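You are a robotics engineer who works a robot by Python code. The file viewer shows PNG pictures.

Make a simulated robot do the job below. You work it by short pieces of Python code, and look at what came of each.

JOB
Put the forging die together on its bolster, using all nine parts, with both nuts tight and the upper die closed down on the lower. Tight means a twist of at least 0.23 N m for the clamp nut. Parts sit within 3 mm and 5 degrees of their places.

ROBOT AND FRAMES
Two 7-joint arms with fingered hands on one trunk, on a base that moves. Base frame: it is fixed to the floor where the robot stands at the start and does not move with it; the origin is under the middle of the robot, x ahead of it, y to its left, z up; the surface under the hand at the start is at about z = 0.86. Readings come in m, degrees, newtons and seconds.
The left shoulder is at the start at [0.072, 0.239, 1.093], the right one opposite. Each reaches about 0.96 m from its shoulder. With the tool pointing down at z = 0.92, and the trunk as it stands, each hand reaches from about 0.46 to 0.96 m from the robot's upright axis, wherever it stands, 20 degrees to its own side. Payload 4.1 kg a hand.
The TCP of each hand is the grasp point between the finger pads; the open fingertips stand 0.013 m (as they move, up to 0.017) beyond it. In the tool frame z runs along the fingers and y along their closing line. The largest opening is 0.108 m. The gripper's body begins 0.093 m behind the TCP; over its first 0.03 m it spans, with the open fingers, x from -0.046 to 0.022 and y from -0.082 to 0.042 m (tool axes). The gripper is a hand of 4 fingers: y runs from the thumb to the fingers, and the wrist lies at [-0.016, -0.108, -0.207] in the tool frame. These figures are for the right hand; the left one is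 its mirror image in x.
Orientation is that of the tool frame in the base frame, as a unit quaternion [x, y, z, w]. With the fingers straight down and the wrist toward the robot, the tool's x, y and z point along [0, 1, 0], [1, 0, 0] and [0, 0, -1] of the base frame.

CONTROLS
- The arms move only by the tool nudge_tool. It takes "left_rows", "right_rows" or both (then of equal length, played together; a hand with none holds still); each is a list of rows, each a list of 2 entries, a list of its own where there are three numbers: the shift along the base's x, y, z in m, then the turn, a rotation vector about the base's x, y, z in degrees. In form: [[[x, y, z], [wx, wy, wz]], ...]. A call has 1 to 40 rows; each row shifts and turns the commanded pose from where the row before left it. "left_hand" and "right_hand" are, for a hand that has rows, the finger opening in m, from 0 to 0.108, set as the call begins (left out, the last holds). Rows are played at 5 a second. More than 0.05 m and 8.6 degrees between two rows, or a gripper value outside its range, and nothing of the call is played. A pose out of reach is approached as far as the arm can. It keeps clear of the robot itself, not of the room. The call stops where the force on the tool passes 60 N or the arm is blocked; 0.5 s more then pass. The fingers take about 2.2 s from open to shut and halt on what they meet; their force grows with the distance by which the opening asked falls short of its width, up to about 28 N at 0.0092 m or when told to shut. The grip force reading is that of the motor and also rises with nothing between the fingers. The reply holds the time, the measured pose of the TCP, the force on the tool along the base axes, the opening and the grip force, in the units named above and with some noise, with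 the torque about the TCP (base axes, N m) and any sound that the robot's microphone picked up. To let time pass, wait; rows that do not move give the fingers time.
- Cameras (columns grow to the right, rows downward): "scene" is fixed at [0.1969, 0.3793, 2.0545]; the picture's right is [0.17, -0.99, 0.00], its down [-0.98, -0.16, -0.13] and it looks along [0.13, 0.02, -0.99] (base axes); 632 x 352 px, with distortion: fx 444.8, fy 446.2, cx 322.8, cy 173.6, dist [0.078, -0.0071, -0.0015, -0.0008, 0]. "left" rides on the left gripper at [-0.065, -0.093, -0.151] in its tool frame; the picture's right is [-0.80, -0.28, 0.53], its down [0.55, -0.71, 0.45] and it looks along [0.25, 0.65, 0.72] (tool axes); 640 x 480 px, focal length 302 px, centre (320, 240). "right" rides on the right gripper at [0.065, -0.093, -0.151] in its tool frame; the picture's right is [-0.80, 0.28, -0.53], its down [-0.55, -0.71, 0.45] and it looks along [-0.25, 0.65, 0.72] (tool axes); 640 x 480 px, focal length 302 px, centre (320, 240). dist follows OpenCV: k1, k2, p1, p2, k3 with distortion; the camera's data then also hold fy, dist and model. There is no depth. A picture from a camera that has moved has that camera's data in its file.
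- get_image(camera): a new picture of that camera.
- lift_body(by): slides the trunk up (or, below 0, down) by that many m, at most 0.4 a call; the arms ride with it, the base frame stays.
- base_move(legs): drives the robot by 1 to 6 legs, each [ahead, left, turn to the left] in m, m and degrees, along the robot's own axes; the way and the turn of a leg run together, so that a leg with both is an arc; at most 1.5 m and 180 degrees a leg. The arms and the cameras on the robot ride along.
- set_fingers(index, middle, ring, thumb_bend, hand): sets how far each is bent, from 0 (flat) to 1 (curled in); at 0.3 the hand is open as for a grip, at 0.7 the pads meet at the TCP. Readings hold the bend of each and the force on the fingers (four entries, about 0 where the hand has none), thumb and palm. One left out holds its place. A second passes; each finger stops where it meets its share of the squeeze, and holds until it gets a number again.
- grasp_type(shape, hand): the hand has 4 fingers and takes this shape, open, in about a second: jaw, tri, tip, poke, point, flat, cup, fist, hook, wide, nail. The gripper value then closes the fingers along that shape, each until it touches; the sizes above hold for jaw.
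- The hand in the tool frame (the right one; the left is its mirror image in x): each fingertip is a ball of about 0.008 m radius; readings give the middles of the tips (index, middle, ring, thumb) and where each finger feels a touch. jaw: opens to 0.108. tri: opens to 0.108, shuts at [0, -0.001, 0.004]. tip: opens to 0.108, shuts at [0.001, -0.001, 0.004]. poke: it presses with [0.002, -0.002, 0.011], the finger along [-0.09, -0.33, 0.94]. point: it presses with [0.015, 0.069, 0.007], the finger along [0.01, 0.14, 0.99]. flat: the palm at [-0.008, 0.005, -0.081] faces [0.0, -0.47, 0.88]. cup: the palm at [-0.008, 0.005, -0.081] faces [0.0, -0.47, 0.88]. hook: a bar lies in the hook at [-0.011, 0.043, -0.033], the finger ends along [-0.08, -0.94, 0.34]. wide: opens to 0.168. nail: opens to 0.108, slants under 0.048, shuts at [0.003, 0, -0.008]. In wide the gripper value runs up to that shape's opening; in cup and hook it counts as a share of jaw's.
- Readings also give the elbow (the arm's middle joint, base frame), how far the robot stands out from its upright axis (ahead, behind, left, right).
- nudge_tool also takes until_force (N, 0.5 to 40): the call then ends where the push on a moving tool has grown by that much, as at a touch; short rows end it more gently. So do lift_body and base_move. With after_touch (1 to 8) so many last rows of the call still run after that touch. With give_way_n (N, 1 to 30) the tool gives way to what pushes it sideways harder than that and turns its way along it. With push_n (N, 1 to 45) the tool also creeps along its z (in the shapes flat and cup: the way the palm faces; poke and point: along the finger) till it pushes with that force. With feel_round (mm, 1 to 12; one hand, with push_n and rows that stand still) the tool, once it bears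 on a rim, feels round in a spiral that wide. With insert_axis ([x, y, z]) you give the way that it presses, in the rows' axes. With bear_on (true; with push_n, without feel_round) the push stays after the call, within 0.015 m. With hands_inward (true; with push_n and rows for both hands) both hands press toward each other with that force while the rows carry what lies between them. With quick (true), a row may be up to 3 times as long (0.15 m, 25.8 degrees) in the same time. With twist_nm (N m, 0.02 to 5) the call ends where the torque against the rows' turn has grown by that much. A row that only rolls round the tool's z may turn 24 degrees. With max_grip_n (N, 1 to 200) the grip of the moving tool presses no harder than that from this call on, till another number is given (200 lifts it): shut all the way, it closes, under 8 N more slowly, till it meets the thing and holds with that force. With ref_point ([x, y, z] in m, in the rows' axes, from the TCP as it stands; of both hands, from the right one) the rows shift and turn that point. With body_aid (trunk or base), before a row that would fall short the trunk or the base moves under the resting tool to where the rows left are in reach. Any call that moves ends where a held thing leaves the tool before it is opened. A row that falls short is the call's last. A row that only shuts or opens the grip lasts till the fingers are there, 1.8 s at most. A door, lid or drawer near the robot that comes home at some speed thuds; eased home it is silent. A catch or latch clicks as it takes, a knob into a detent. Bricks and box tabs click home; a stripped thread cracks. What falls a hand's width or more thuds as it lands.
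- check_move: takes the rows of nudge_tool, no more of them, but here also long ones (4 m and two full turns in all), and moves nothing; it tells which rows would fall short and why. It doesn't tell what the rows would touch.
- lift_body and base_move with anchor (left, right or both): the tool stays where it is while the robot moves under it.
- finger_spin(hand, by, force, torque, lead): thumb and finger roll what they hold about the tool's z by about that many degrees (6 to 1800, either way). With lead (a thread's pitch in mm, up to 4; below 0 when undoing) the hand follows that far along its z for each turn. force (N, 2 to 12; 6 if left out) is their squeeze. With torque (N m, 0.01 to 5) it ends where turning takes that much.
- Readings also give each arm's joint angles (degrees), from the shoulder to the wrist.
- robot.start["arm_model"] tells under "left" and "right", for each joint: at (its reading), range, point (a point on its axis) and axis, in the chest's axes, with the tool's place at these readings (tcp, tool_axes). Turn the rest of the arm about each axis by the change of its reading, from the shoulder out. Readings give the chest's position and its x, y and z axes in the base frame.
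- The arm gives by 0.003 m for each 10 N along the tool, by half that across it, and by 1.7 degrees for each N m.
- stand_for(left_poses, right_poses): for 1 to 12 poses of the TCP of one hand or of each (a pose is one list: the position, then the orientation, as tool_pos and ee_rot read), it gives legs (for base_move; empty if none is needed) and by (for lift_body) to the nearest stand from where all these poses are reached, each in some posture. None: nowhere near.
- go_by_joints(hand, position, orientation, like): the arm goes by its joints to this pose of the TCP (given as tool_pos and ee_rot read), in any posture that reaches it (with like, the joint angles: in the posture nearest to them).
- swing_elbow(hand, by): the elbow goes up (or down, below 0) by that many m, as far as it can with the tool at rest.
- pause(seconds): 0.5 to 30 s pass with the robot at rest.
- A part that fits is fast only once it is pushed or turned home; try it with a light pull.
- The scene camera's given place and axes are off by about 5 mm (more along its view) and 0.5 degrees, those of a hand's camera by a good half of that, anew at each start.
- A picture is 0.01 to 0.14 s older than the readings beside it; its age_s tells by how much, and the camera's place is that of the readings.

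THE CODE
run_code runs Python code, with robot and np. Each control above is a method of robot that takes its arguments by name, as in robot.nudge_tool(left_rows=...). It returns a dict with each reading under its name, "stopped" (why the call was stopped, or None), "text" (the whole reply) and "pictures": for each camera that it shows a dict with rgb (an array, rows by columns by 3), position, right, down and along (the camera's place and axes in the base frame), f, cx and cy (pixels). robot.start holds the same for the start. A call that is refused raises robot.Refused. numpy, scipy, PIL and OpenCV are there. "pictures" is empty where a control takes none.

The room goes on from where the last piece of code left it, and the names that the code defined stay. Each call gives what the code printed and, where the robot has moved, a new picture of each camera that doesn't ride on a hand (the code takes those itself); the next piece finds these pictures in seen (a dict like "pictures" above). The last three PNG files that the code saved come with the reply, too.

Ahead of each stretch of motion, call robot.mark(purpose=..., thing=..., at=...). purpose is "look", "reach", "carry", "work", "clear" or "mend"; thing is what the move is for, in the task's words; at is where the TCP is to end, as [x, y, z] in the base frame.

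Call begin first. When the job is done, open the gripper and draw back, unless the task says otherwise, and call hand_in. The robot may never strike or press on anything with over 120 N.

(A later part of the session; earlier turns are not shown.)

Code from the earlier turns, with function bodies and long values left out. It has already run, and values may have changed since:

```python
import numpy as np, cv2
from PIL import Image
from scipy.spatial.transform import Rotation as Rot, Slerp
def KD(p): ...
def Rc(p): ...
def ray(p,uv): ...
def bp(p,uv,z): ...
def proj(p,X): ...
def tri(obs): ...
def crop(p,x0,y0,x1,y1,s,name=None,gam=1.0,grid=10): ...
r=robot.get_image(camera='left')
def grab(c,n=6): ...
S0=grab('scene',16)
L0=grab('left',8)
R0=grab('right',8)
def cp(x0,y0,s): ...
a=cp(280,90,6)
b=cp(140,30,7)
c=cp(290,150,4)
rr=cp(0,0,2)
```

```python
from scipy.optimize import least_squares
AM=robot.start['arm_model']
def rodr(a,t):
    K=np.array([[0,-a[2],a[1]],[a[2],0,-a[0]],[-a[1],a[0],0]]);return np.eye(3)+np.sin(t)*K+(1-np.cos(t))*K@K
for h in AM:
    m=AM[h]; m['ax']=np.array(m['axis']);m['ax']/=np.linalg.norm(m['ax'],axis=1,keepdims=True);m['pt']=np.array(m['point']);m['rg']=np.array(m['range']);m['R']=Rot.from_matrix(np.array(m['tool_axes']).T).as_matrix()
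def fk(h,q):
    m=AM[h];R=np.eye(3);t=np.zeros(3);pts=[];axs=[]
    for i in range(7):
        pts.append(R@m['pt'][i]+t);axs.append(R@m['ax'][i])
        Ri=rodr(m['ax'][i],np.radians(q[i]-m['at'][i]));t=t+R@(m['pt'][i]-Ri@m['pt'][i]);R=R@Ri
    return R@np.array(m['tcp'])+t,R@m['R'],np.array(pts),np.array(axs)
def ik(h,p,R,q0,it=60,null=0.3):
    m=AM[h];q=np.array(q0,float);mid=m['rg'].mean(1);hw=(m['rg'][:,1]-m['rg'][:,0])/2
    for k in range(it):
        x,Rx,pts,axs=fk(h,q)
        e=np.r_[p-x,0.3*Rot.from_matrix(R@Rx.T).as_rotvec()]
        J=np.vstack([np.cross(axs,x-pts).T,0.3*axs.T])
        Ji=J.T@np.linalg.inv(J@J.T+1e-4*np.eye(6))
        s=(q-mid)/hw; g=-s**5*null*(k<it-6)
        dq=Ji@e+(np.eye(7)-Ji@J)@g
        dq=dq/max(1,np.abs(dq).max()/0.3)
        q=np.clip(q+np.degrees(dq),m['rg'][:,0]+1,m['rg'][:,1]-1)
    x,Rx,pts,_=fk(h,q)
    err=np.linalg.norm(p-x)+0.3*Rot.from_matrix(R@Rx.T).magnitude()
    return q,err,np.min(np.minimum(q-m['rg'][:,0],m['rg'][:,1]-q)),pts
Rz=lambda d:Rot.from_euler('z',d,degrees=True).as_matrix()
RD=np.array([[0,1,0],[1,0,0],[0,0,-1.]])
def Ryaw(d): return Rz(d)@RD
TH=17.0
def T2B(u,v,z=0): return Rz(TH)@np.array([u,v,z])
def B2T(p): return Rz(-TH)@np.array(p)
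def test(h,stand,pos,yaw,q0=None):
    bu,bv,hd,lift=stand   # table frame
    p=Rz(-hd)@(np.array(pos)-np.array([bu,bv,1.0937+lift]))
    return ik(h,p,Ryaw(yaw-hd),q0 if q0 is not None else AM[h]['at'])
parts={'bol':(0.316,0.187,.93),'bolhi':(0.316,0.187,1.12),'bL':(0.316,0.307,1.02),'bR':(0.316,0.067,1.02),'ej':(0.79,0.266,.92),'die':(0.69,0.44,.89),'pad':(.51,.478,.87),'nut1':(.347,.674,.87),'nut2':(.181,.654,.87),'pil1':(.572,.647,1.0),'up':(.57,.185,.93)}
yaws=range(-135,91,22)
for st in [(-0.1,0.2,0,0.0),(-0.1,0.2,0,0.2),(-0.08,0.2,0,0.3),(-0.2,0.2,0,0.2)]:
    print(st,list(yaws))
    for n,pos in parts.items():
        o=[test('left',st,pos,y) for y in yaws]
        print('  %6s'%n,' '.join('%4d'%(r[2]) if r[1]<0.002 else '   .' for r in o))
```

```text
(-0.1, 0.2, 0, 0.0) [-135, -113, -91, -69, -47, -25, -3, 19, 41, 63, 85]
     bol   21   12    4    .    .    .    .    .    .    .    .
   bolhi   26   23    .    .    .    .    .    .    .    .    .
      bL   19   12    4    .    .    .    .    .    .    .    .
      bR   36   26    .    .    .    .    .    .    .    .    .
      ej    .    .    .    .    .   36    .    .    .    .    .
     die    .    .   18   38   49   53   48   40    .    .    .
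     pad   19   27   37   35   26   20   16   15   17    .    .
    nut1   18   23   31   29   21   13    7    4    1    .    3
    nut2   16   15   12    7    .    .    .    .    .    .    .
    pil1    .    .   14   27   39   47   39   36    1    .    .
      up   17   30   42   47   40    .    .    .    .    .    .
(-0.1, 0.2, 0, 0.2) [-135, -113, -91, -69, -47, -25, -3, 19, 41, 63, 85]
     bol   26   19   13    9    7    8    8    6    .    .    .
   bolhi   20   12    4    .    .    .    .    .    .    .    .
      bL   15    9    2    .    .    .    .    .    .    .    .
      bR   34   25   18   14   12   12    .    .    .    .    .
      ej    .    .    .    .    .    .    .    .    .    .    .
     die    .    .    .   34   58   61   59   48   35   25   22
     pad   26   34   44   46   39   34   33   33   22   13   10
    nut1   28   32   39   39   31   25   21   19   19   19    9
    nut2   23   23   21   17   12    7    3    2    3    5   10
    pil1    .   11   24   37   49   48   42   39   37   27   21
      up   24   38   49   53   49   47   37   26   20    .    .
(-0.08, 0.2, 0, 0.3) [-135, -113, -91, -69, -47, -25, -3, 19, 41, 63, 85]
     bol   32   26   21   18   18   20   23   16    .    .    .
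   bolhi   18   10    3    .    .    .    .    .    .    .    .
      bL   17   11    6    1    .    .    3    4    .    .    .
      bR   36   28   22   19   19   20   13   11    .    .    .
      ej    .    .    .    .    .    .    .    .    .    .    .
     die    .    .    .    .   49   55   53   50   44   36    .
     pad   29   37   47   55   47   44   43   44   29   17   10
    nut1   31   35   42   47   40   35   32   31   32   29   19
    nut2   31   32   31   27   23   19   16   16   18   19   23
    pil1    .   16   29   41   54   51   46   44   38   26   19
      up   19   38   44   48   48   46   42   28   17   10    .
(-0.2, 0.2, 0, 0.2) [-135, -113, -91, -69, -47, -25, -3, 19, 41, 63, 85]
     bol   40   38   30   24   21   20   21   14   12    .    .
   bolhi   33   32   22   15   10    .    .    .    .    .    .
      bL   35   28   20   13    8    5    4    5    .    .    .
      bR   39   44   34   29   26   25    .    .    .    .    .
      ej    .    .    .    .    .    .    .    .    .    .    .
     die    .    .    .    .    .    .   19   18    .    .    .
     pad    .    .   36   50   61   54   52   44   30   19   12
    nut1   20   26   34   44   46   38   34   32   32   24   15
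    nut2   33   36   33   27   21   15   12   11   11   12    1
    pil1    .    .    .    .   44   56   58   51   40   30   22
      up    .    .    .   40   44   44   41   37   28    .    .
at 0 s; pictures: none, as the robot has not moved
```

```python
qL=np.array([30,40,0,100,60,-50,20.]); 
qL=test('left',(-0.2,0.2,0,0.25),parts['pad'],0)[0]; print(qL)
qR=test('right',(-0.2,0.15,0,0.25),(.265,-.159,.89),0)[0]; print(qR)
need=[('left',(0.316,0.187,.91),0),('left',(0.316,0.187,1.0),0),('left',(0.316,0.255,.96),0),('left',(0.316,0.12,.96),0),('left',(0.316,0.307,1.06),-30),('left',(0.316,0.067,1.06),-30),
('left',(0.69,0.44,.89),-10),('left',(.51,.478,.87),0),('left',(.347,.674,.87),0),('left',(.181,.654,.87),0),('left',(.572,.647,1.03),-20),('left',(.57,.185,.94),45),('left',(0.316,0.187,1.12),-135),
('right',(.265,-.159,.89),0),('right',(0.316,0.187,1.0),0),('right',(0.316,0.187,.92),0)]
res=[]
import itertools,time
t0=time.time()
for st in itertools.product([-0.22,-0.18,-0.14],[0.1,0.18,0.26],[-10,0,12],[0.22,0.32]):
    o=[]
    for h,p,y in need:
        bu,bv,hd,lift=st
        r=ik(h,Rz(-hd)@(np.array(p)-np.array([bu,bv,1.0937+lift])),Ryaw(y-hd),qL if h=='left' else qR,it=24)
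        o.append(r[2] if r[1]<0.002 else -1)
    res.append((min(o),np.mean(np.minimum(o,25)),st,o))
res.sort(key=lambda r:-(r[0]+r[1]))
for r in res[:20]: print(r[2],np.round(r[3]).astype(int))
print(time.time()-t0)
crop(S0,0,0,632,110,3,'a.png',0.6)
```

```text
[ 34.2321  40.6819 -49.6029  84.9781  24.6336 -55.2007  51.7353]
[  24.3313   71.4457  -52.0919  121.3856 -153.657    57.2164 -112.1025]
(-0.18, 0.26, -10, 0.32) [26 11 20 17  6 25 29 57 41 28 57 21 34 16 18 10]
(-0.18, 0.18, -10, 0.32) [28 14 20 18  3 21 26 59 49 26 67 26 28  8 23 16]
(-0.14, 0.26, 0, 0.32) [26 12 20 18  7 25 29 57 39 26 56 11 36 11 13  5]
(-0.22, 0.26, -10, 0.22) [13  5 10  7  4 26 33 50 31 15 61 24 37 28 31 22]
(-0.14, 0.18, 0, 0.32) [28 13 22 18  3 23 29 58 46 33 64 22 29  2 20 13]
(-0.18, 0.26, 0, 0.22) [13  4  8  7  5 27 33 51 29 12 59 14 38 21 20 17]
(-0.14, 0.26, -10, 0.32) [24  9 18 15  1 20 52 50 37 26 49 22 26 13 16  8]
(-0.22, 0.18, -10, 0.22) [16  9 12  8  1 18 29 52 39 20 65 19 35 20 34 26]
(-0.22, 0.18, -10, 0.32) [31 17 25 21  9 26 -1 67 53 33 63 28 37 11 25 19]
(-0.18, 0.18, 0, 0.22) [15  6 13  7  1 20 32 51 36 20 63 19 36 15 29 23]
(-0.14, 0.18, 12, 0.22) [16  6 12  8  3 23 19 53 35 17 60 14 36  5 14 19]
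(-0.22, 0.1, -10, 0.32) [31 18 21 24  9 18 -1 71 63 30 41 31 33  5 28 23]
(-0.18, 0.1, 0, 0.32) [33 20 21 23  9 19 -1 67 59 42 49 28 34 -1 27 21]
(-0.22, 0.1, 0, 0.32) [37 25 27 26 15 25 -1 63 65 45 -1 24 36  2 28 22]
(-0.14, 0.1, 12, 0.32) [35 21 23 24 10 22 -1 57 58 40 48 18 36 -1 26 19]
(-0.22, 0.18, 12, 0.22) [24 17 22 19 17 35 -1 51 48 23 36 -1 29 13 25 21]
(-0.18, 0.18, 0, 0.32) [30 16 26 21  9 28 -1 61 50 34 66 19 37  5 21 14]
(-0.22, 0.18, 0, 0.32) [33 20 29 24 15 33 -1 58 56 37 51 -1 38  8 22 16]
(-0.22, 0.18, 0, 0.22) [19 12 18 12  8 26 -1 60 41 22 61 21 33 18 32 24]
(-0.22, 0.26, 0, 0.32) [31 19 26 25 19 32 -1 52 49 30 64 -1 39 16 17 10]
12.117089033126831
at 0 s; pictures: a.png
```

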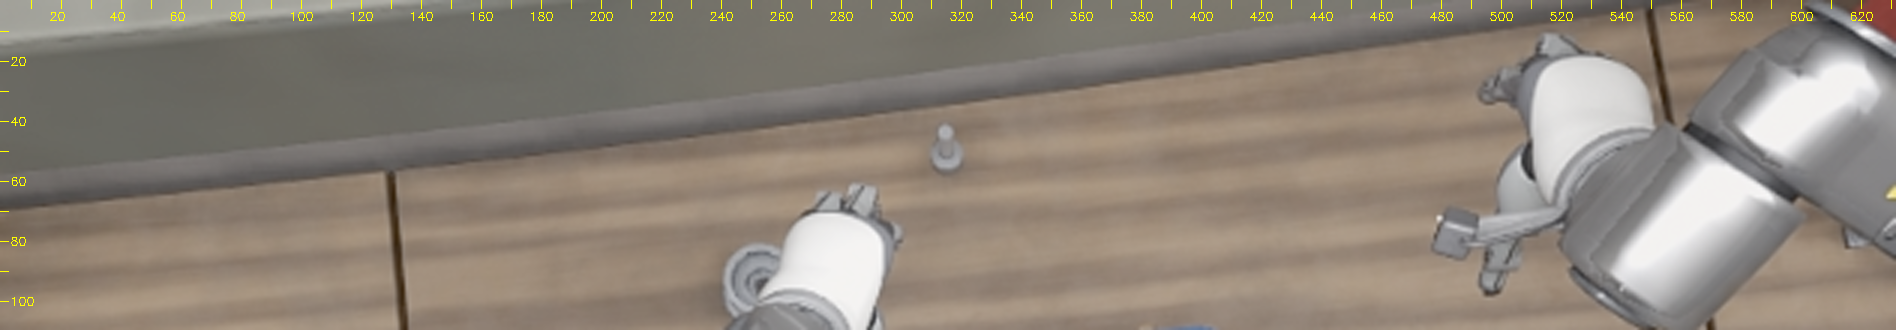

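```python
cur={h:(np.array(robot.start[h+'_tool_pos']),Rot.from_quat(robot.start[h+'_ee_rot']).as_matrix()) for h in ['left','right']}
p,R=cur['left']
Lt=dict(L0); Lt['position']=R.T@(L0['position']-p)
for k in ['right','down','along']: Lt[k]=R.T@L0[k]
print([Lt[k] for k in ['position','right','down','along']])
tips=np.array(robot.start['left_fingertips']); print(proj(Lt,tips))
for uv in [(240,186),(278,208),(297,217),(309,226),(225,170)]:
    d=ray(Lt,uv)[0]; t=(-0.009-Lt['position'][0])/d[0]; print(uv,Lt['position']+t*d)
for z in (0.86,0.875):
    print(z,'wall',[B2T(bp(L0,uv,z)) for uv in [c(0,510),c(490,0)]],'pin',B2T(bp(L0,c(319,328),z)))
    print(z,'wall',[B2T(bp(S0,uv,z)) for uv in [b(0,183),b(1400,12)]],'pin',B2T(bp(S0,b(1231,165),z)))
for yaw in [-40,-17,0,20,40,60]:
    q=AM['left']['at']
    for s in np.linspace(0,1,12):
        pp=p+(np.array([0.68,0.485,0.92])-p)*s
        q,e,mg,pts=ik('left',pp-np.array([0.004,0.003,1.0937]),Ryaw((yaw+17)*s),q,it=12,null=0.1)
    print(yaw,q.round(),round(e,4),round(mg),(pts[3]+[0,0,1.0937]).round(2))
crop(L0,180,130,400,450,3,'a.png',0.6)
```

```text
[array([-0.0652, -0.0928, -0.1502]), array([-0.7982, -0.2829,  0.5319]), array([ 0.5488, -0.7056,  0.4483]), array([0.2485, 0.6496, 0.7185])]
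[[310.2931 228.3597]
 [291.6592 241.2986]
 [269.5412 252.961 ]
 [350.152  413.975 ]]
(240, 186) [-0.009   0.0394 -0.0729]
(278, 208) [-0.009   0.0496 -0.0388]
(297, 217) [-0.009   0.0595 -0.0149]
(309, 226) [-0.009   0.0616  0.001 ]
(225, 170) [-0.009   0.0434 -0.0826]
0.86 wall [array([0.8728, 0.4341, 0.86  ]), array([0.8658, 0.0974, 0.86  ])] pin [0.8061 0.2678 0.86  ]
0.86 wall [array([0.8471, 0.7426, 0.86  ]), array([0.8502, 0.1859, 0.86  ])] pin [0.7964 0.2611 0.86  ]
0.875 wall [array([0.8586, 0.4298, 0.875 ]), array([0.8519, 0.105 , 0.875 ])] pin [0.7943 0.2694 0.875 ]
0.875 wall [array([0.8402, 0.7371, 0.875 ]), array([0.8433, 0.1874, 0.875 ])] pin [0.7901 0.2617 0.875 ]
-40 [-65. 142.  47.  80. 143. -30. -26.] 0.0419 1 [0.27 0.5  1.27]
-17 [-59. 143.  32.  94.  99. -18.  39.] 0.0 4 [0.26 0.49 1.29]
0 [-58. 144.  29.  98.  76. -25.  77.] 0.0 3 [0.27 0.48 1.29]
20 [-60. 146.  33.  98.  74. -40.  97.] 0.0058 1 [0.28 0.48 1.29]
40 [-65. 146.  43.  95.  78. -57. 110.] 0.0359 1 [0.29 0.48 1.28]
60 [-65. 146.  47.  89.  87. -69. 122.] 0.1068 1 [0.29 0.48 1.28]
at 0 s; pictures: a.png
```

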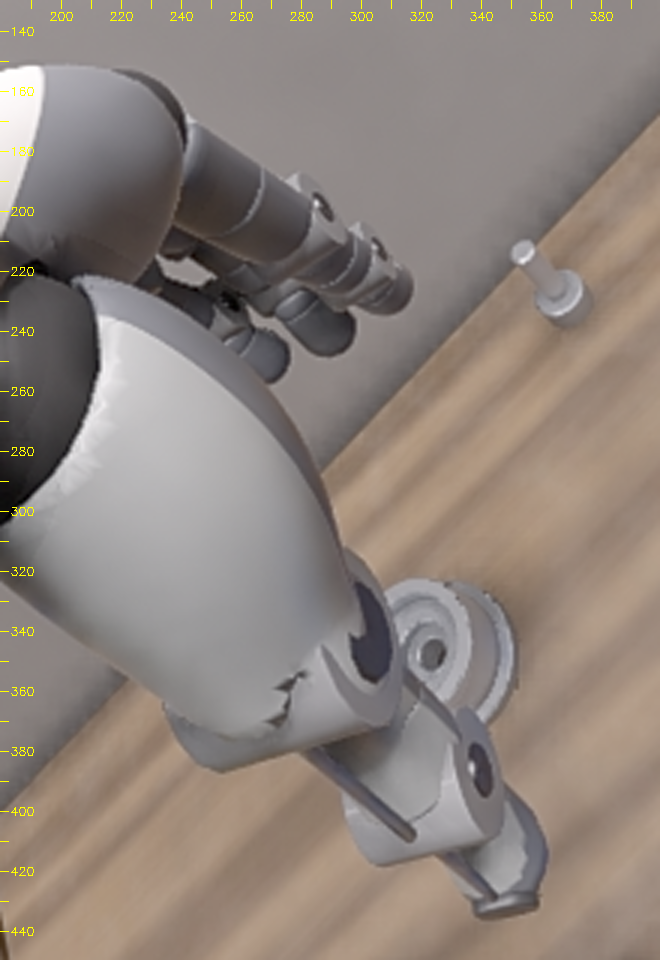

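```python
ST={'r':robot.start}
def upd(r):
    if 'left_tool_pos' in r: ST['r']=r
    return r
def pose(h):
    r=ST['r']; return np.array(r[h+'_tool_pos']),Rot.from_quat(r[h+'_ee_rot']).as_matrix()
def yaw_of(R): return np.degrees(np.arctan2(R[1,1],R[0,1]))
def tilt_of(R): return np.degrees(R[:2,2])
def mkrows(h,wps,v=0.035,w=7.0,n=None,start=None,smooth=0.25):
    """wps: list of (pos,R); rounded corners, eased ends"""
    p0,R0_=start if start is not None else pose(h)
    Ps=[p0]+[np.array(x[0],float) for x in wps]; Rs=[R0_]
    for x in wps: Rs.append(x[1] if x[1] is not None else Rs[-1])
    L=[max(np.linalg.norm(Ps[i+1]-Ps[i])/v,np.degrees(Rot.from_matrix(Rs[i+1]@Rs[i].T).magnitude())/w,1e-3) for i in range(len(wps))]
    s=np.r_[0,np.cumsum(L)]; N=400; ss=np.linspace(0,s[-1],N)
    Pd=np.array([np.interp(ss,s,np.array(Ps)[:,k]) for k in range(3)]).T
    if len(wps)>1:
        k=max(1,int(N*smooth*2*min(L)/s[-1]))
        ext=np.vstack([2*Pd[0]-Pd[k:0:-1],Pd,2*Pd[-1]-Pd[-2:-k-2:-1]])
        Pd=np.array([np.convolve(ext[:,j],np.ones(2*k+1)/(2*k+1),'valid') for j in range(3)]).T
    if n is None: n=max(1,int(np.ceil(s[-1]*1.22)))
    tt=np.linspace(0,1,n+1); a=0.18
    f=np.where(tt<a,tt**2/(2*a),np.where(tt>1-a,1-a-(1-tt)**2/(2*a),tt-a/2))/(1-a)
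    sk=np.clip(f*s[-1],0,s[-1])
    Pk=np.array([np.interp(sk,ss,Pd[:,j]) for j in range(3)]).T
    Rk=Slerp(s,Rot.from_matrix(np.array(Rs)))(sk)
    return [[(Pk[i+1]-Pk[i]).tolist(),np.degrees((Rk[i+1]*Rk[i].inv()).as_rotvec()).tolist()] for i in range(n)]
ZR=[[0,0,0],[0,0,0]]
def show(r,hs=('left',)):
    print('t',r.get('t'),'stopped:',r['stopped'])
    for h in hs:
        R=Rot.from_quat(r[h+'_ee_rot']).as_matrix()
        print(h,'pos',r[h+'_tool_pos'],'yaw %.2f'%yaw_of(R),'tilt',tilt_of(R).round(2),'F',r[h+'_wrist_force'],'M',r[h+'_moment'],'open',r[h+'_opening'],'grip',r[h+'_grasp_force'])
        print('   ff',r[h+'_finger forces'],'tips',r[h+'_fingertips'],'\n   q',r[h+'_joint angles'],'elbow',r[h+'_elbow'])
    known=('t:','left_','right_','trunk travel','robot x','stands out','chest')
    for l in r['text'].split('\n'):
        if not l.startswith(known) or 'touch' in l: print('  |',l)
def nudge(hs=None,**kw):
    r=upd(robot.nudge_tool(**kw))
    show(r,hs or [h for h in ('left','right') if h+'_rows' in kw]); return r
def go(h,wps,open=None,v=0.035,w=7.0,n=None,pad=0,**kw):
    rows=mkrows(h,wps,v,w,n)+[ZR]*pad
    kw[h+'_rows']=rows
    if open is not None: kw[h+'_hand']=open
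    return nudge(**kw)
def chk(h,wps,**k):
    print(robot.check_move(**{h+'_rows':mkrows(h,wps,**k)})['text'])
VIEW={'S0':S0,'L0':L0,'R0':R0}
def look(h,name,n=5):
    p=grab(h,n); VIEW[name]=p
    if h!='scene':
        p['tcp'],p['Rt']=pose(h); p['tips']=np.array(ST['r'][h+'_fingertips'])
    return p
for nm,h in (('L0','left'),('R0','right')): VIEW[nm]['tcp'],VIEW[nm]['Rt']=pose(h)
pin=T2B(0.797,0.265,0.92)
w1=pin+T2B(-0.05,0,0.09)
chk('left',[(w1,Ryaw(19)),(pin,None)])
```

```text
every row is in reach
left fingertips at the last pose, as now bent (base frame): [[0.744, 0.497, 0.915], [0.739, 0.515, 0.915], [0.733, 0.532, 0.919], [0.624, 0.472, 0.917]]
at 0 s; pictures: scene
```

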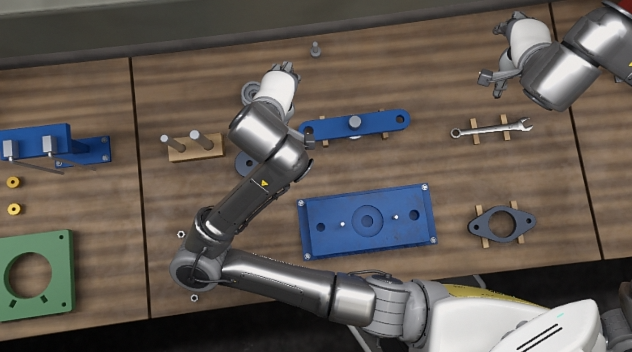

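```python
robot.mark(purpose='reach',thing='ejector pin',at=pin.round(3).tolist())
r=go('left',[(w1,Ryaw(19))],open=0.04)
print(r['text'])
L1=look('left','L1'); S1=look('scene','S1',10)
crop(L1,0,0,640,480,2,'a.png',0.8,20)
crop(S1,230,0,400,160,7,'b.png',0.7)
```

```text
t 2.8 stopped: None
left pos [0.6384, 0.4702, 1.0086] yaw 18.96 tilt [-0.09  0.07] F [0.2, 0.0, 0.3] M [0.03, 0.03, -0.03] open 0.0395 grip 0.1
   ff [0.0, 0.0, 0.0, 0.0, 0.0, 0.0] tips [[-0.009, 0.0285, 0.0044], [0.01, 0.0285, 0.0048], [0.0274, 0.0277, 0.0002], [0.0019, -0.0275, 0.0026]] 
   q [45.2, 80.0, -26.5, 112.8, 62.0, -86.3, 57.3] elbow [0.2381, 0.5887, 1.0947]
  | left joints allow a turn about the tool's z of: [130.0, -150.0]
t: 2.8
left_tool_pos: [0.6384, 0.4702, 1.0086]
left_ee_rot: [0.581, 0.814, 0.0, -0.001]
left_wrist_force: [0.2, 0.0, 0.3]
left_moment: [0.03, 0.03, -0.03]
left_opening: 0.0395
left_grasp_force: 0.1
left_shape: jaw
left_bend: [0.55, 0.55, 0.55, 0.56]
left_finger forces: [0.0, 0.0, 0.0, 0.0, 0.0, 0.0]
left_fingertips: [[-0.009, 0.0285, 0.0044], [0.01, 0.0285, 0.0048], [0.0274, 0.0277, 0.0002], [0.0019, -0.0275, 0.0026]]
left_joint angles: [45.2, 80.0, -26.5, 112.8, 62.0, -86.3, 57.3]
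left_elbow: [0.2381, 0.5887, 1.0947]
right_tool_pos: [0.5749, 0.1104, 1.2174]
right_ee_rot: [0.707, 0.707, -0.001, 0.0]
right_wrist_force: [1.1, -0.5, 0.1]
right_moment: [0.03, 0.0, 0.03]
right_opening: 0.1078
right_grasp_force: 0.0
right_shape: jaw
right_bend: [0.3, 0.3, 0.3, 0.3]
right_finger forces: [0.1, 0.0, 0.1, 0.0, 0.0, 0.0]
right_fingertips: [[0.0088, 0.0609, 0.0044], [-0.0105, 0.0622, 0.003], [-0.0274, 0.0622, -0.0004], [-0.0069, -0.0608, 0.0015]]
right_joint angles: [117.7, 28.7, -60.2, 72.1, -101.6, 101.0, -113.2]
right_elbow: [0.419, -0.2206, 1.3222]
left joints allow a turn about the tool's z of: [130.0, -150.0]
trunk travel left (down, up): [-0.6, 0.34]
robot x, y, heading: [-0.003, 0.001, -0.0]
stands out: [0.701, 0.289, 0.669, 0.307]
chest position: [0.004, 0.0018, 1.0941]
chest axes: [[1.0, -0.0001, -0.004], [0.0001, 1.0, -0.0021], [0.004, 0.0021, 1.0]]
at 3 s; pictures: scene, a.png, b.png
```

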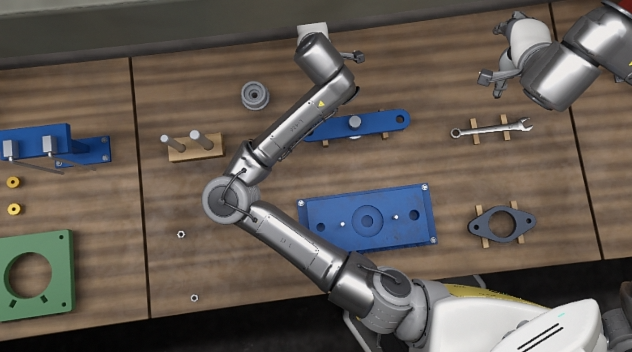

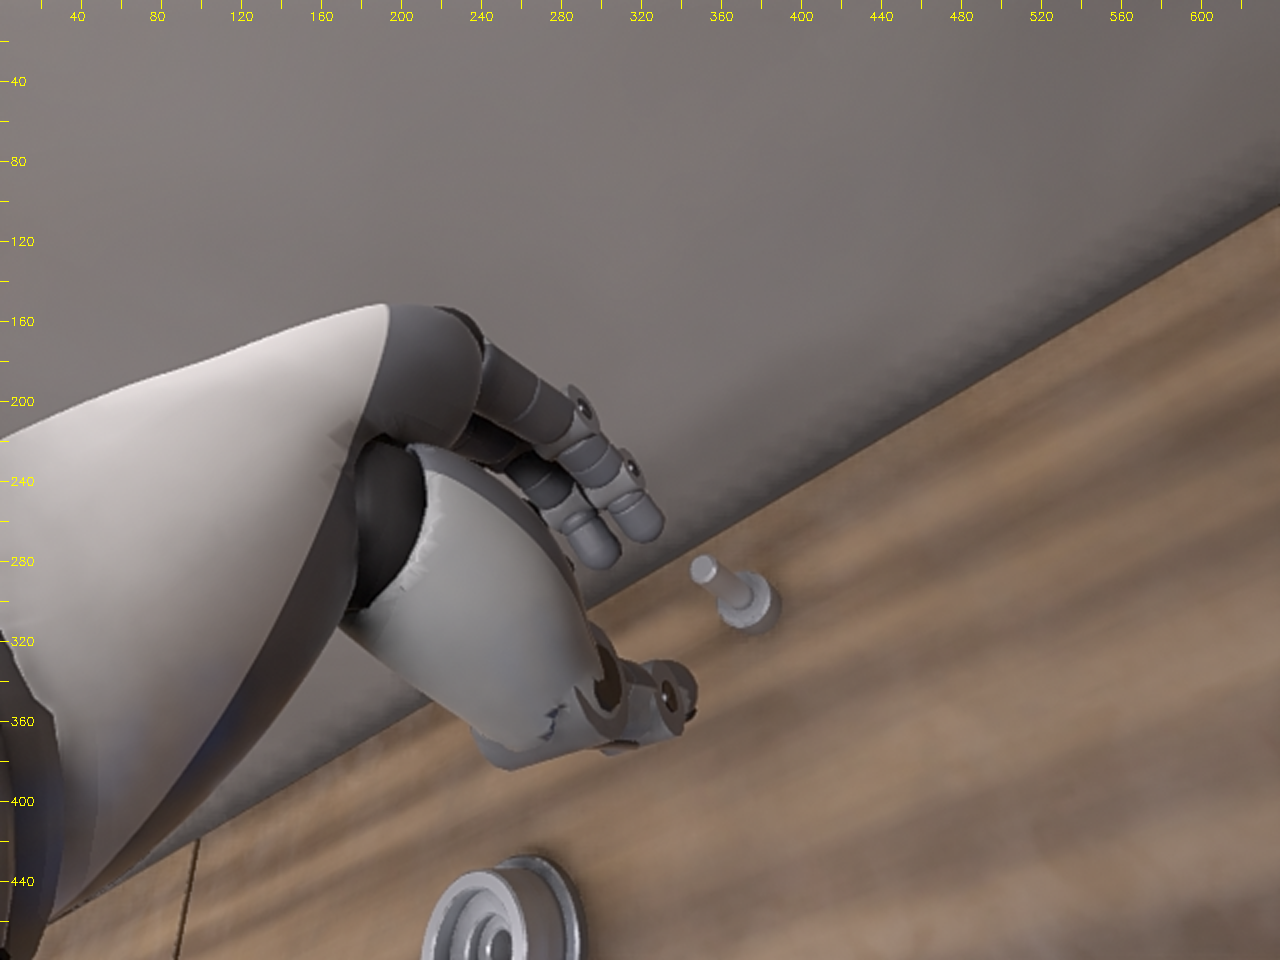

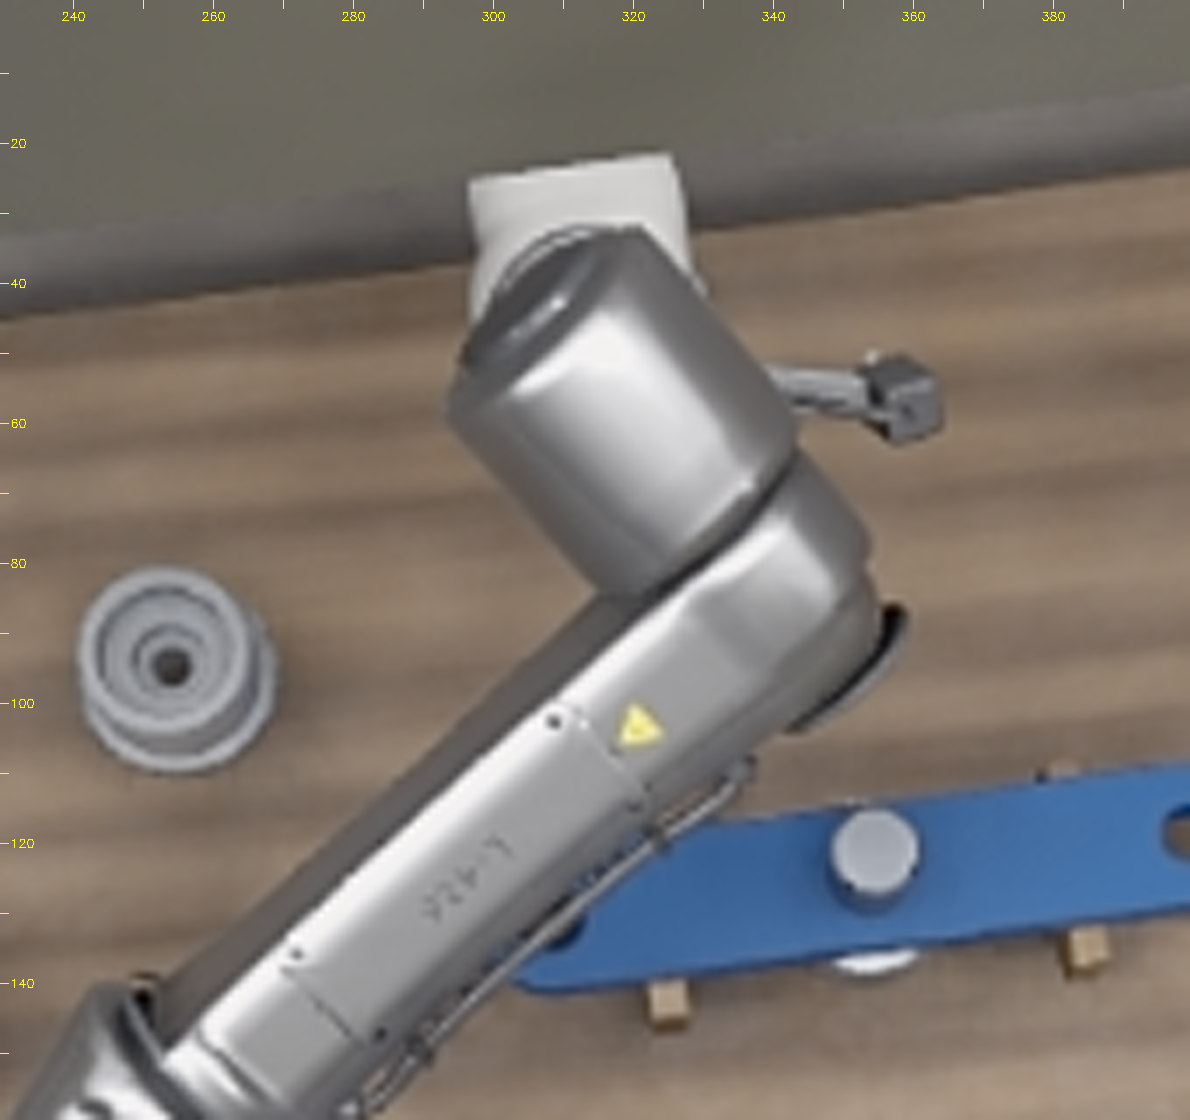

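```python
A=crop(L1,330,260,400,330,12,None,0.8); B=crop(L0,330,190,400,260,12,None,0.8)
Image.fromarray(np.hstack([A,B])).save('a.png')
A=crop(L1,200,410,305,480,8,None,0.8); B=crop(L0,290,310,360,380,8,None,0.8)
Image.fromarray(np.hstack([A,B])).save('b.png')
crop(S1,150,70,290,200,8,'c.png',0.8)
```

```text
at 3 s; pictures: a.png, b.png, c.png
```

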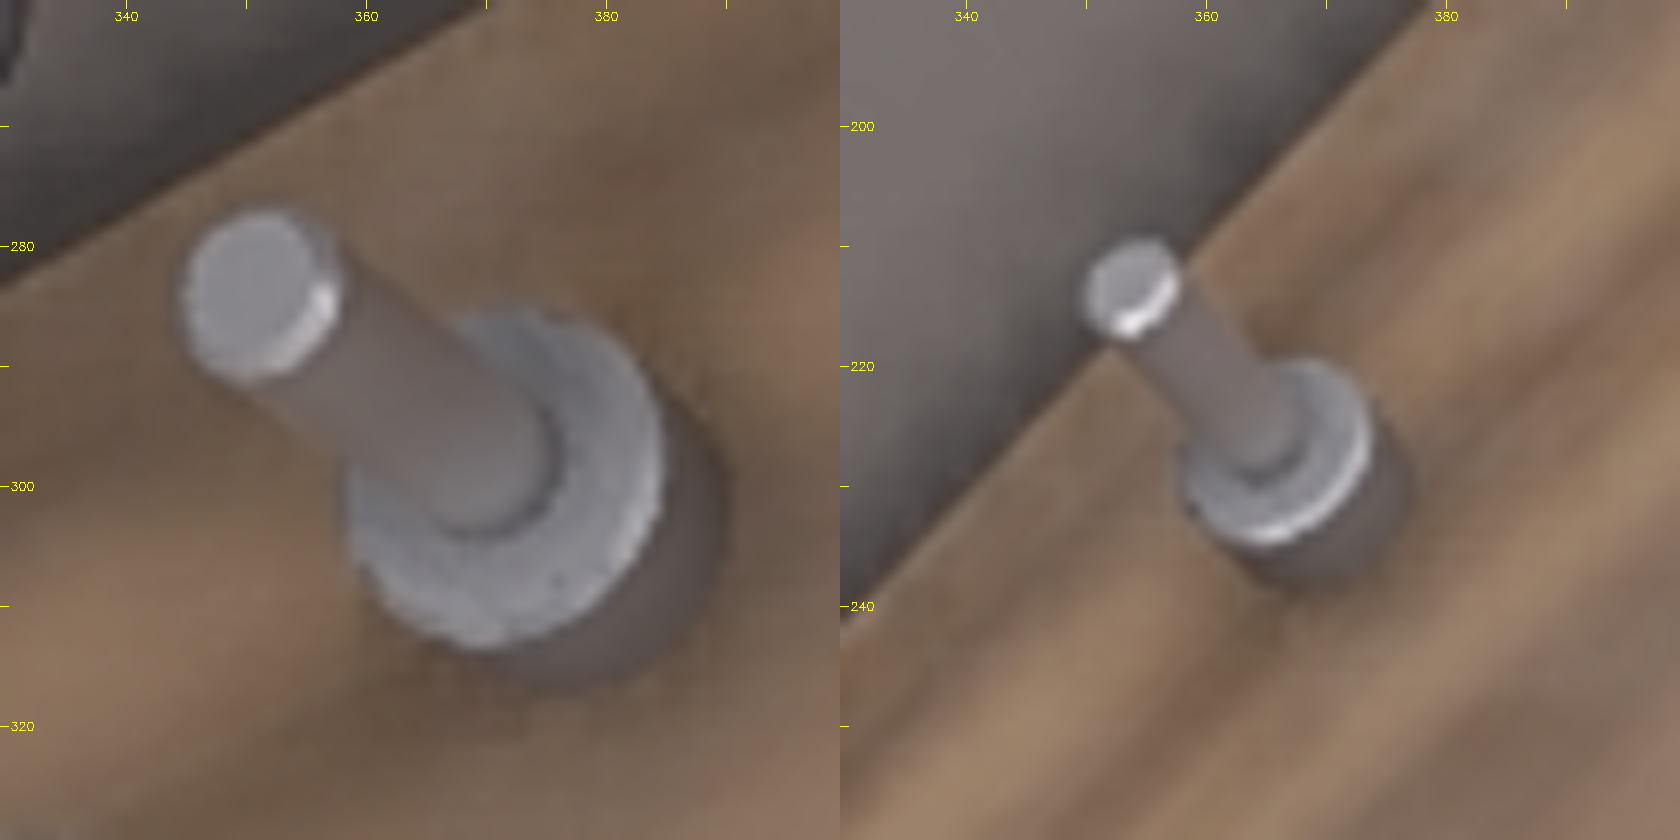

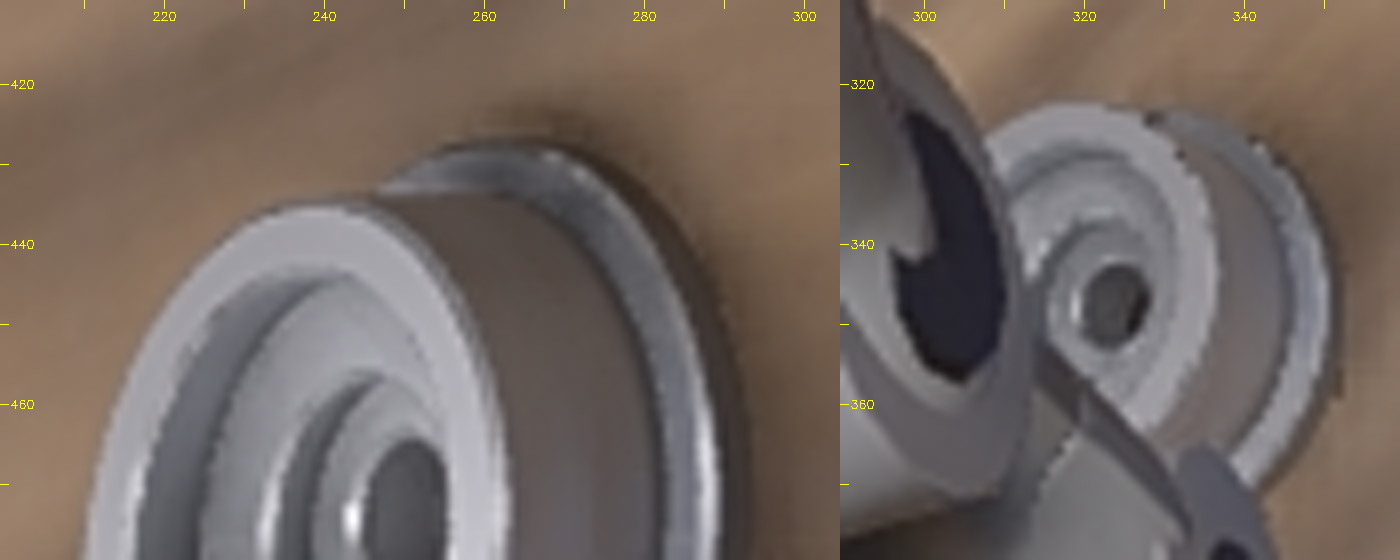

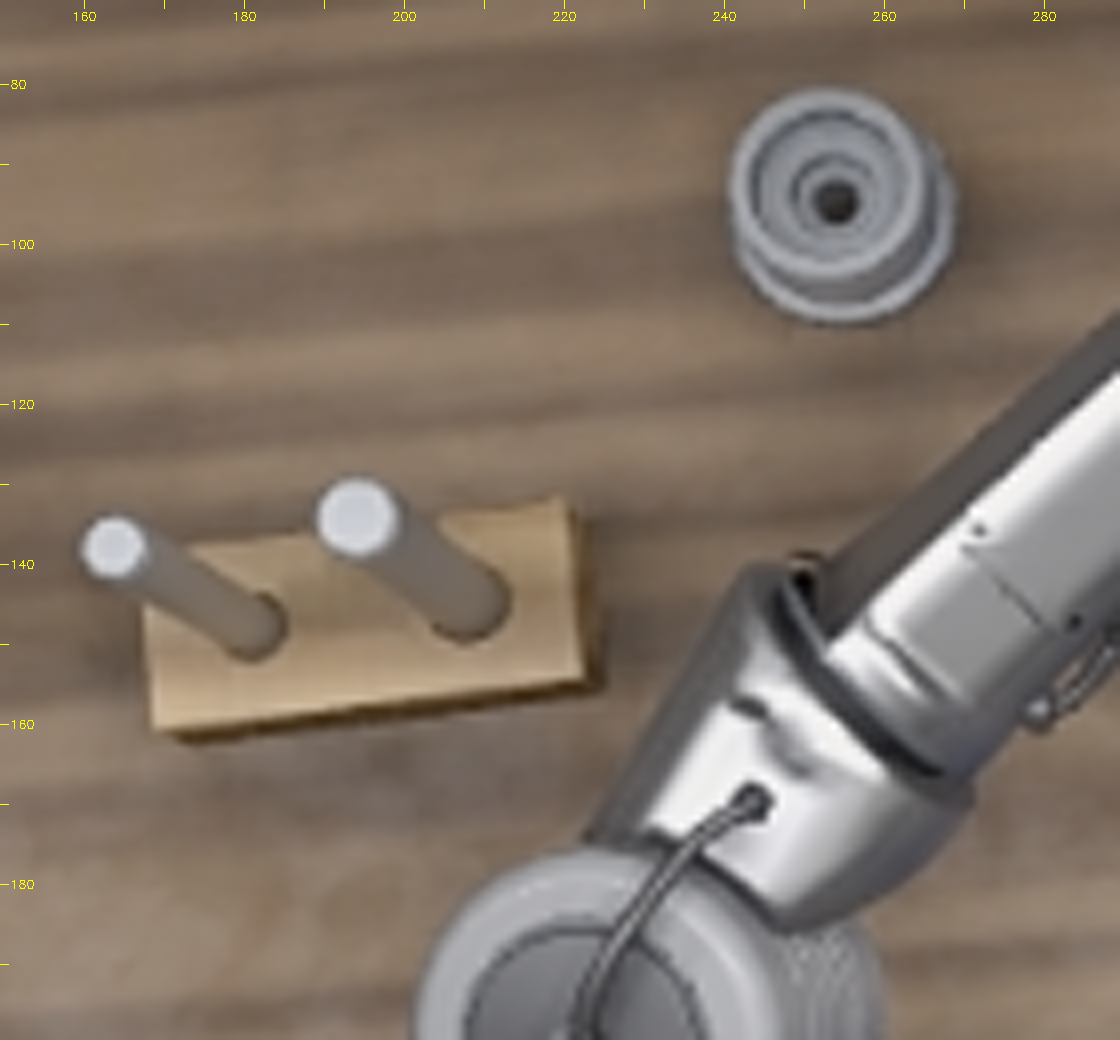

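```python
from scipy.ndimage import map_coordinates, gaussian_filter
PAR={};PRI={};CIRC={};OBS={}
def setp(n,v,sd=None):
    PAR[n]=float(v); PRI[n]=(float(v),sd if sd else 0.05)
for cam,(sp,sr) in {'left':(0.003,0.3),'right':(0.003,0.3),'scene':(0.006,0.5)}.items():
    for i in range(3): setp(f'{cam}.t{i}',0,sp*(1.6 if cam=='scene' and i==2 else 1)); setp(f'{cam}.r{i}',0,np.radians(sr))
def vpars(v):
    cam=VIEW[v]['cam']; ns=[f'{cam}.t{i}' for i in range(3)]+[f'{cam}.r{i}' for i in range(3)]
    if cam!='scene':
        for i in range(3):
            if f'{v}.t{i}' not in PAR: setp(f'{v}.t{i}',0,0.00025); setp(f'{v}.r{i}',0,np.radians(0.06))
        ns+=[f'{v}.t{i}' for i in range(3)]+[f'{v}.r{i}' for i in range(3)]
    return ns
def cal(v,P=None):
    P=P or PAR; p=VIEW[v]; ns=vpars(v); x=np.array([P[n] for n in ns]); x=x[:6]+(x[6:] if len(x)>6 else 0)
    R=Rc(p); q={k:p[k] for k in p}; q['position']=p['position']+R@x[:3]; R2=R@Rot.from_rotvec(x[3:]).as_matrix()
    q['right'],q['down'],q['along']=R2.T; return q
def circ(name,x,y,z,r,init=None):
    CIRC[name]=(x,y,z,r)
    if init is not None:
        for n,v in zip((x,y,z,r),init):
            if n not in PAR and v is not None: setp(n,v)
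def cpts(c,ang):
    x,y,z,r=[PAR[n] for n in CIRC[c]] if isinstance(c,str) else c
    return np.c_[x+r*np.cos(ang),y+r*np.sin(ang),np.full(len(ang),z)]
def edges(p,X,X2,rng=2.0,thr=4,pol=0):
    uv=proj(p,X); t=np.gradient(uv,axis=0); nrm=np.c_[t[:,1],-t[:,0]]; nrm/=np.linalg.norm(nrm,axis=1,keepdims=True)
    nrm*=np.sign(np.sum(nrm*(proj(p,X2)-uv),1))[:,None]
    s=np.arange(-rng-.5,rng+.51,0.125); pts=uv[:,None]+s[None,:,None]*nrm[:,None]
    im=p['rgb']; H,W=im.shape[:2]
    if 'sm' not in p: p['sm']=gaussian_filter(im,(0.5,0.5,0))
    val=np.stack([map_coordinates(p['sm'][...,k],[pts[...,1],pts[...,0]],order=3,mode='nearest') for k in range(3)],-1)
    d=(val[:,8:]-val[:,:-8]); g=np.linalg.norm(d,axis=2)/1.73; sm=s[4:-4]
    if pol: g=g*(np.sign(d.sum(2))==pol)
    out=[]
    for i in range(len(uv)):
        if not(2<uv[i,0]<W-3 and 2<uv[i,1]<H-3): continue
        loc=[j for j in range(1,len(sm)-1) if g[i,j]>=g[i,j-1] and g[i,j]>g[i,j+1] and g[i,j]>thr]
        if not loc: continue
        j=max(loc,key=lambda j:g[i,j]*np.exp(-0.5*(sm[j]/rng)**2))
        out.append(uv[i]+sm[j]*nrm[i])
    return np.array(out).reshape(-1,2)
def arc(v,c,a0=0,a1=360,rng=2.0,thr=4,pol=0,rel=True,sd=0.35,key=''):
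    """angles measured from the direction toward the camera (rel) ; pol=+1: brighter outside"""
    p=cal(v); x,y,z,r=[PAR[n] for n in CIRC[c]]
    b0=np.arctan2(p['position'][1]-y,p['position'][0]-x) if rel else 0
    rad=r*p['f']/np.linalg.norm(p['position']-[x,y,z]); n=int(np.clip(rad*np.radians(a1-a0)/1.2,8,70))
    ang=b0+np.radians(np.linspace(a0,a1,n,endpoint=(a1-a0<360)))
    e=edges(p,cpts((x,y,z,r),ang),cpts((x,y,z,r*1.1),ang),rng,thr,pol)
    OBS[(v,c,key)]=dict(v=v,c=c,pts=e,sd=sd*np.sqrt(max(1,len(e)/12)),args=(a0,a1,rng,thr,pol,rel,sd,key))
def ptobs(v,names,uv,sd=0.5): OBS[(v,names,'pt')]=dict(v=v,pt=names,uv=np.array(uv,float),sd=sd)
def resid(o,P):
    p=cal(o['v'],P)
    if 'pt' in o: return (proj(p,np.array([P[n] for n in o['pt']]))-o['uv'])/o['sd']
    x,y,z,r=[P[n] for n in CIRC[o['c']]]
    if len(o['pts'])==0: return np.zeros(0)
    X=bp(p,o['pts'],z); a=np.arctan2(X[:,1]-y,X[:,0]-x)
    u=proj(p,cpts((x,y,z,r),a)); t=proj(p,cpts((x,y,z,r),a+0.02))-u; t/=np.linalg.norm(t,axis=1,keepdims=True)
    d=o['pts']-u
    return (d[:,0]*t[:,1]-d[:,1]*t[:,0])/o['sd']
EXTRA={}
def solve(it=5,verbose=True):
    global COV,IDX
    for o in OBS.values(): vpars(o['v'])
    names=list(PAR); IDX={n:i for i,n in enumerate(names)}
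    for k in range(it):
        H=np.diag([1/PRI[n][1]**2 for n in names]); g=np.array([(PAR[n]-PRI[n][0])/PRI[n][1]**2 for n in names])
        items=[(lambda P,o=o:resid(o,P),list(dict.fromkeys(vpars(o['v'])+list(o['pt'] if 'pt' in o else CIRC[o['c']]))),o['sd']) for o in OBS.values()]+[(f,ns,None) for f,ns in EXTRA.values()]
        for f,ns,sd in items:
            r0=np.atleast_1d(f(PAR))
            if len(r0)==0: continue
            J=[]
            for n in ns:
                old=PAR[n];PAR[n]=old+1e-6;J.append((np.atleast_1d(f(PAR))-r0)/1e-6);PAR[n]=old
            J=np.array(J).T; w=1/(1+(r0*sd/(0.6 if k else 3))**2) if sd else np.ones(len(r0)); ii=[IDX[n] for n in ns]
            H[np.ix_(ii,ii)]+=J.T@(J*w[:,None]); g[ii]+=J.T@(w*r0)
        dx=-np.linalg.solve(H,g)
        for n in names: PAR[n]+=dx[IDX[n]]
    COV=np.linalg.inv(H)
    if verbose:
        print(' '.join('%s/%s:%.2f(%d)'%(o['v'],o.get('c',o.get('pt',[''])[0]),np.sqrt(np.mean(resid(o,PAR)**2))*o['sd'],len(o.get('pts',[0]))) for o in list(OBS.values())[-verbose if verbose is not True else 0:] if len(resid(o,PAR))))
def refind(rng=1.5,views=None):
    for o in list(OBS.values()):
        if 'c' in o and 'args' in o and (views is None or o['v'] in views):
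            a=list(o['args']);a[2]=min(a[2],rng);arc(o['v'],o['c'],*a)
def rep(*pre):
    for pr in pre:
        print('  '.join('%s=%.4f(%.1f)'%(n,PAR[n],1000*np.sqrt(COV[IDX[n],IDX[n]])) for n in PAR if n.startswith(pr) and n in IDX))
def overlay(v,x0,y0,x1,y1,s,cs=None,name=None,gam=0.8,pts=True,extra=()):
    p=cal(v); im=crop(p,x0,y0,x1,y1,s,None,gam); f=lambda uv:((np.array(uv)-[x0,y0]+.5)*s)
    for c_ in list(cs if cs is not None else CIRC)+list(extra):
        X=cpts(c_,np.linspace(0,2*np.pi,72)) if not isinstance(c_,np.ndarray) else c_
        if ((X-p['position'])@p['along']).min()<0.02: continue
        uv=f(proj(p,X))
        if np.abs(uv).max()<2e4: cv2.polylines(im,[(uv*16).astype(np.int32)],False,(0,255,0),1,cv2.LINE_AA,4)
    if pts:
        for o in OBS.values():
            if o['v']==v:
                for q in (o['pts'] if 'pts' in o else [o['uv']]): cv2.circle(im,tuple(int(t) for t in f(q)),2,(255,0,0),-1)
    if name: Image.fromarray(im).save(name)
    return im
def side(name,*ims):
    h=max(i.shape[0] for i in ims); Image.fromarray(np.hstack([np.pad(i,((0,h-i.shape[0]),(0,4),(0,0))) for i in ims])).save(name)
A1=cp(330,260,12);A0=cp(330-70,190,12)
print(tri([(L1,A1(262,296)),(L0,A0(1131,289))]),tri([(L1,A1(505,478)),(L0,A0(1276,451))]))
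setp('tab.z',0.86,0.015)
circ('ej.top','ej.x','ej.y','ej.zt','ej.rs',(0.683,0.487,0.925,0.007))
circ('ej.head','ej.x','ej.y','ej.zh','ej.rh',(0,0,0.882,0.014))
circ('ej.foot','ej.x','ej.y','tab.z','ej.rh')
for v,uv in (('L1',A1(262,296)),('L0',A0(1131,289)),('S0',b(1226,99))): ptobs(v,CIRC['ej.top'][:3],uv,0.4)
for v,uv in (('L1',A1(505,478)),('L0',A0(1276,451)),('S0',b(1230,149))): ptobs(v,CIRC['ej.head'][:3],uv,0.4)
circ('up.knob','up.x','up.y','up.zk','up.rk',(0.495,0.347,0.94,0.016))
circ('up.hL','up.Lx','up.Ly','up.z','up.rL',(0.455,0.46,0.92,0.013))
circ('up.hR','up.Rx','up.Ry','up.z','up.rR',(0.524,0.24,0.92,0.011))
for v,uv in (('L0',c(940,406)),('S0',a(450,189))): ptobs(v,CIRC['up.knob'][:3],uv)
for v,uv in (('L0',c(633,775)),('S0',a(171,246))): ptobs(v,CIRC['up.hL'][:3],uv)
for v,uv in (('L0',c(1264,136)),('S0',a(720,173)),('R0',cp(0,280,4)(273,327))): ptobs(v,CIRC['up.hR'][:3],uv)
circ('die.top','die.x','die.y','die.zt','die.rt',(0.53,0.625,0.91,0.031))
circ('die.in','die.x','die.y','die.zt','die.ri',(0,0,0,0.024))
circ('die.fl','die.x','die.y','die.zf','die.rf',(0,0,0.875,0.037))
circ('die.hole','die.x','die.y','die.zh','die.rh',(0,0,0.89,0.008))
C1=cp(150,70,8);B1=cp(200,410,8);B0=cp(290-105,310,8)
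ptobs('S1',CIRC['die.top'][:3],C1(828,183)); ptobs('S1',CIRC['die.hole'][:3],C1(836,202),0.8); ptobs('L0',CIRC['die.hole'][:3],B0(1110,306),1);ptobs('L1',CIRC['die.hole'][:3],B1(402,508),1.5)
solve(); rep('ej','up','die','left','scene')
side('a.png',overlay('L1',330,260,400,330,10),overlay('L0',330,190,400,260,10))
side('b.png',overlay('L1',200,410,305,480,6),overlay('L0',290,310,360,380,6),overlay('S1',230,70,280,120,9))
```

```text
(array([0.6795, 0.4883, 0.9342]), [array([-1.5, -0.9]), array([1. , 0.2])]) (array([0.679 , 0.488 , 0.8908]), [array([-1.3, -0.6]), array([0.9, 0.1])])
L1/ej.x:0.10(1) L0/ej.x:0.17(1) S0/ej.x:0.14(1) L1/ej.x:0.07(1) L0/ej.x:0.09(1) S0/ej.x:0.04(1) L0/up.x:0.01(1) S0/up.x:0.04(1) L0/up.Lx:0.06(1) S0/up.Lx:0.16(1) L0/up.Rx:0.03(1) S0/up.Rx:0.16(1) R0/up.Rx:0.05(1) S1/die.x:0.00(1) S1/die.x:0.46(1) L0/die.x:0.10(1) L1/die.x:0.56(1)
ej.x=0.6810(2.1)  ej.y=0.4856(2.3)  ej.zt=0.9338(4.3)  ej.rs=0.0070(50.0)  ej.zh=0.8892(4.9)  ej.rh=0.0140(50.0)
up.x=0.4884(3.2)  up.y=0.3525(2.6)  up.zk=0.9577(7.3)  up.rk=0.0160(50.0)  up.Lx=0.4550(2.5)  up.Ly=0.4664(2.5)  up.z=0.9211(5.4)  up.rL=0.0130(50.0)  up.Rx=0.5234(2.6)  up.Ry=0.2386(2.6)  up.rR=0.0110(50.0)
die.x=0.5364(2.8)  die.y=0.6284(2.8)  die.zt=0.9024(7.3)  die.rt=0.0310(50.0)  die.ri=0.0240(50.0)  die.zf=0.8750(50.0)  die.rf=0.0370(50.0)  die.zh=0.8877(4.5)  die.rh=0.0080(50.0)
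left.t0=-0.0001(2.4)  left.r0=-0.0011(4.7)  left.t1=-0.0027(2.3)  left.r1=0.0059(3.5)  left.t2=0.0003(2.6)  left.r2=0.0007(4.4)
scene.t0=-0.0009(5.1)  scene.r0=0.0020(4.6)  scene.t1=-0.0018(5.0)  scene.r1=-0.0040(4.5)  scene.t2=0.0089(6.2)  scene.r2=0.0060(5.1)
at 3 s; pictures: a.png, b.png
```

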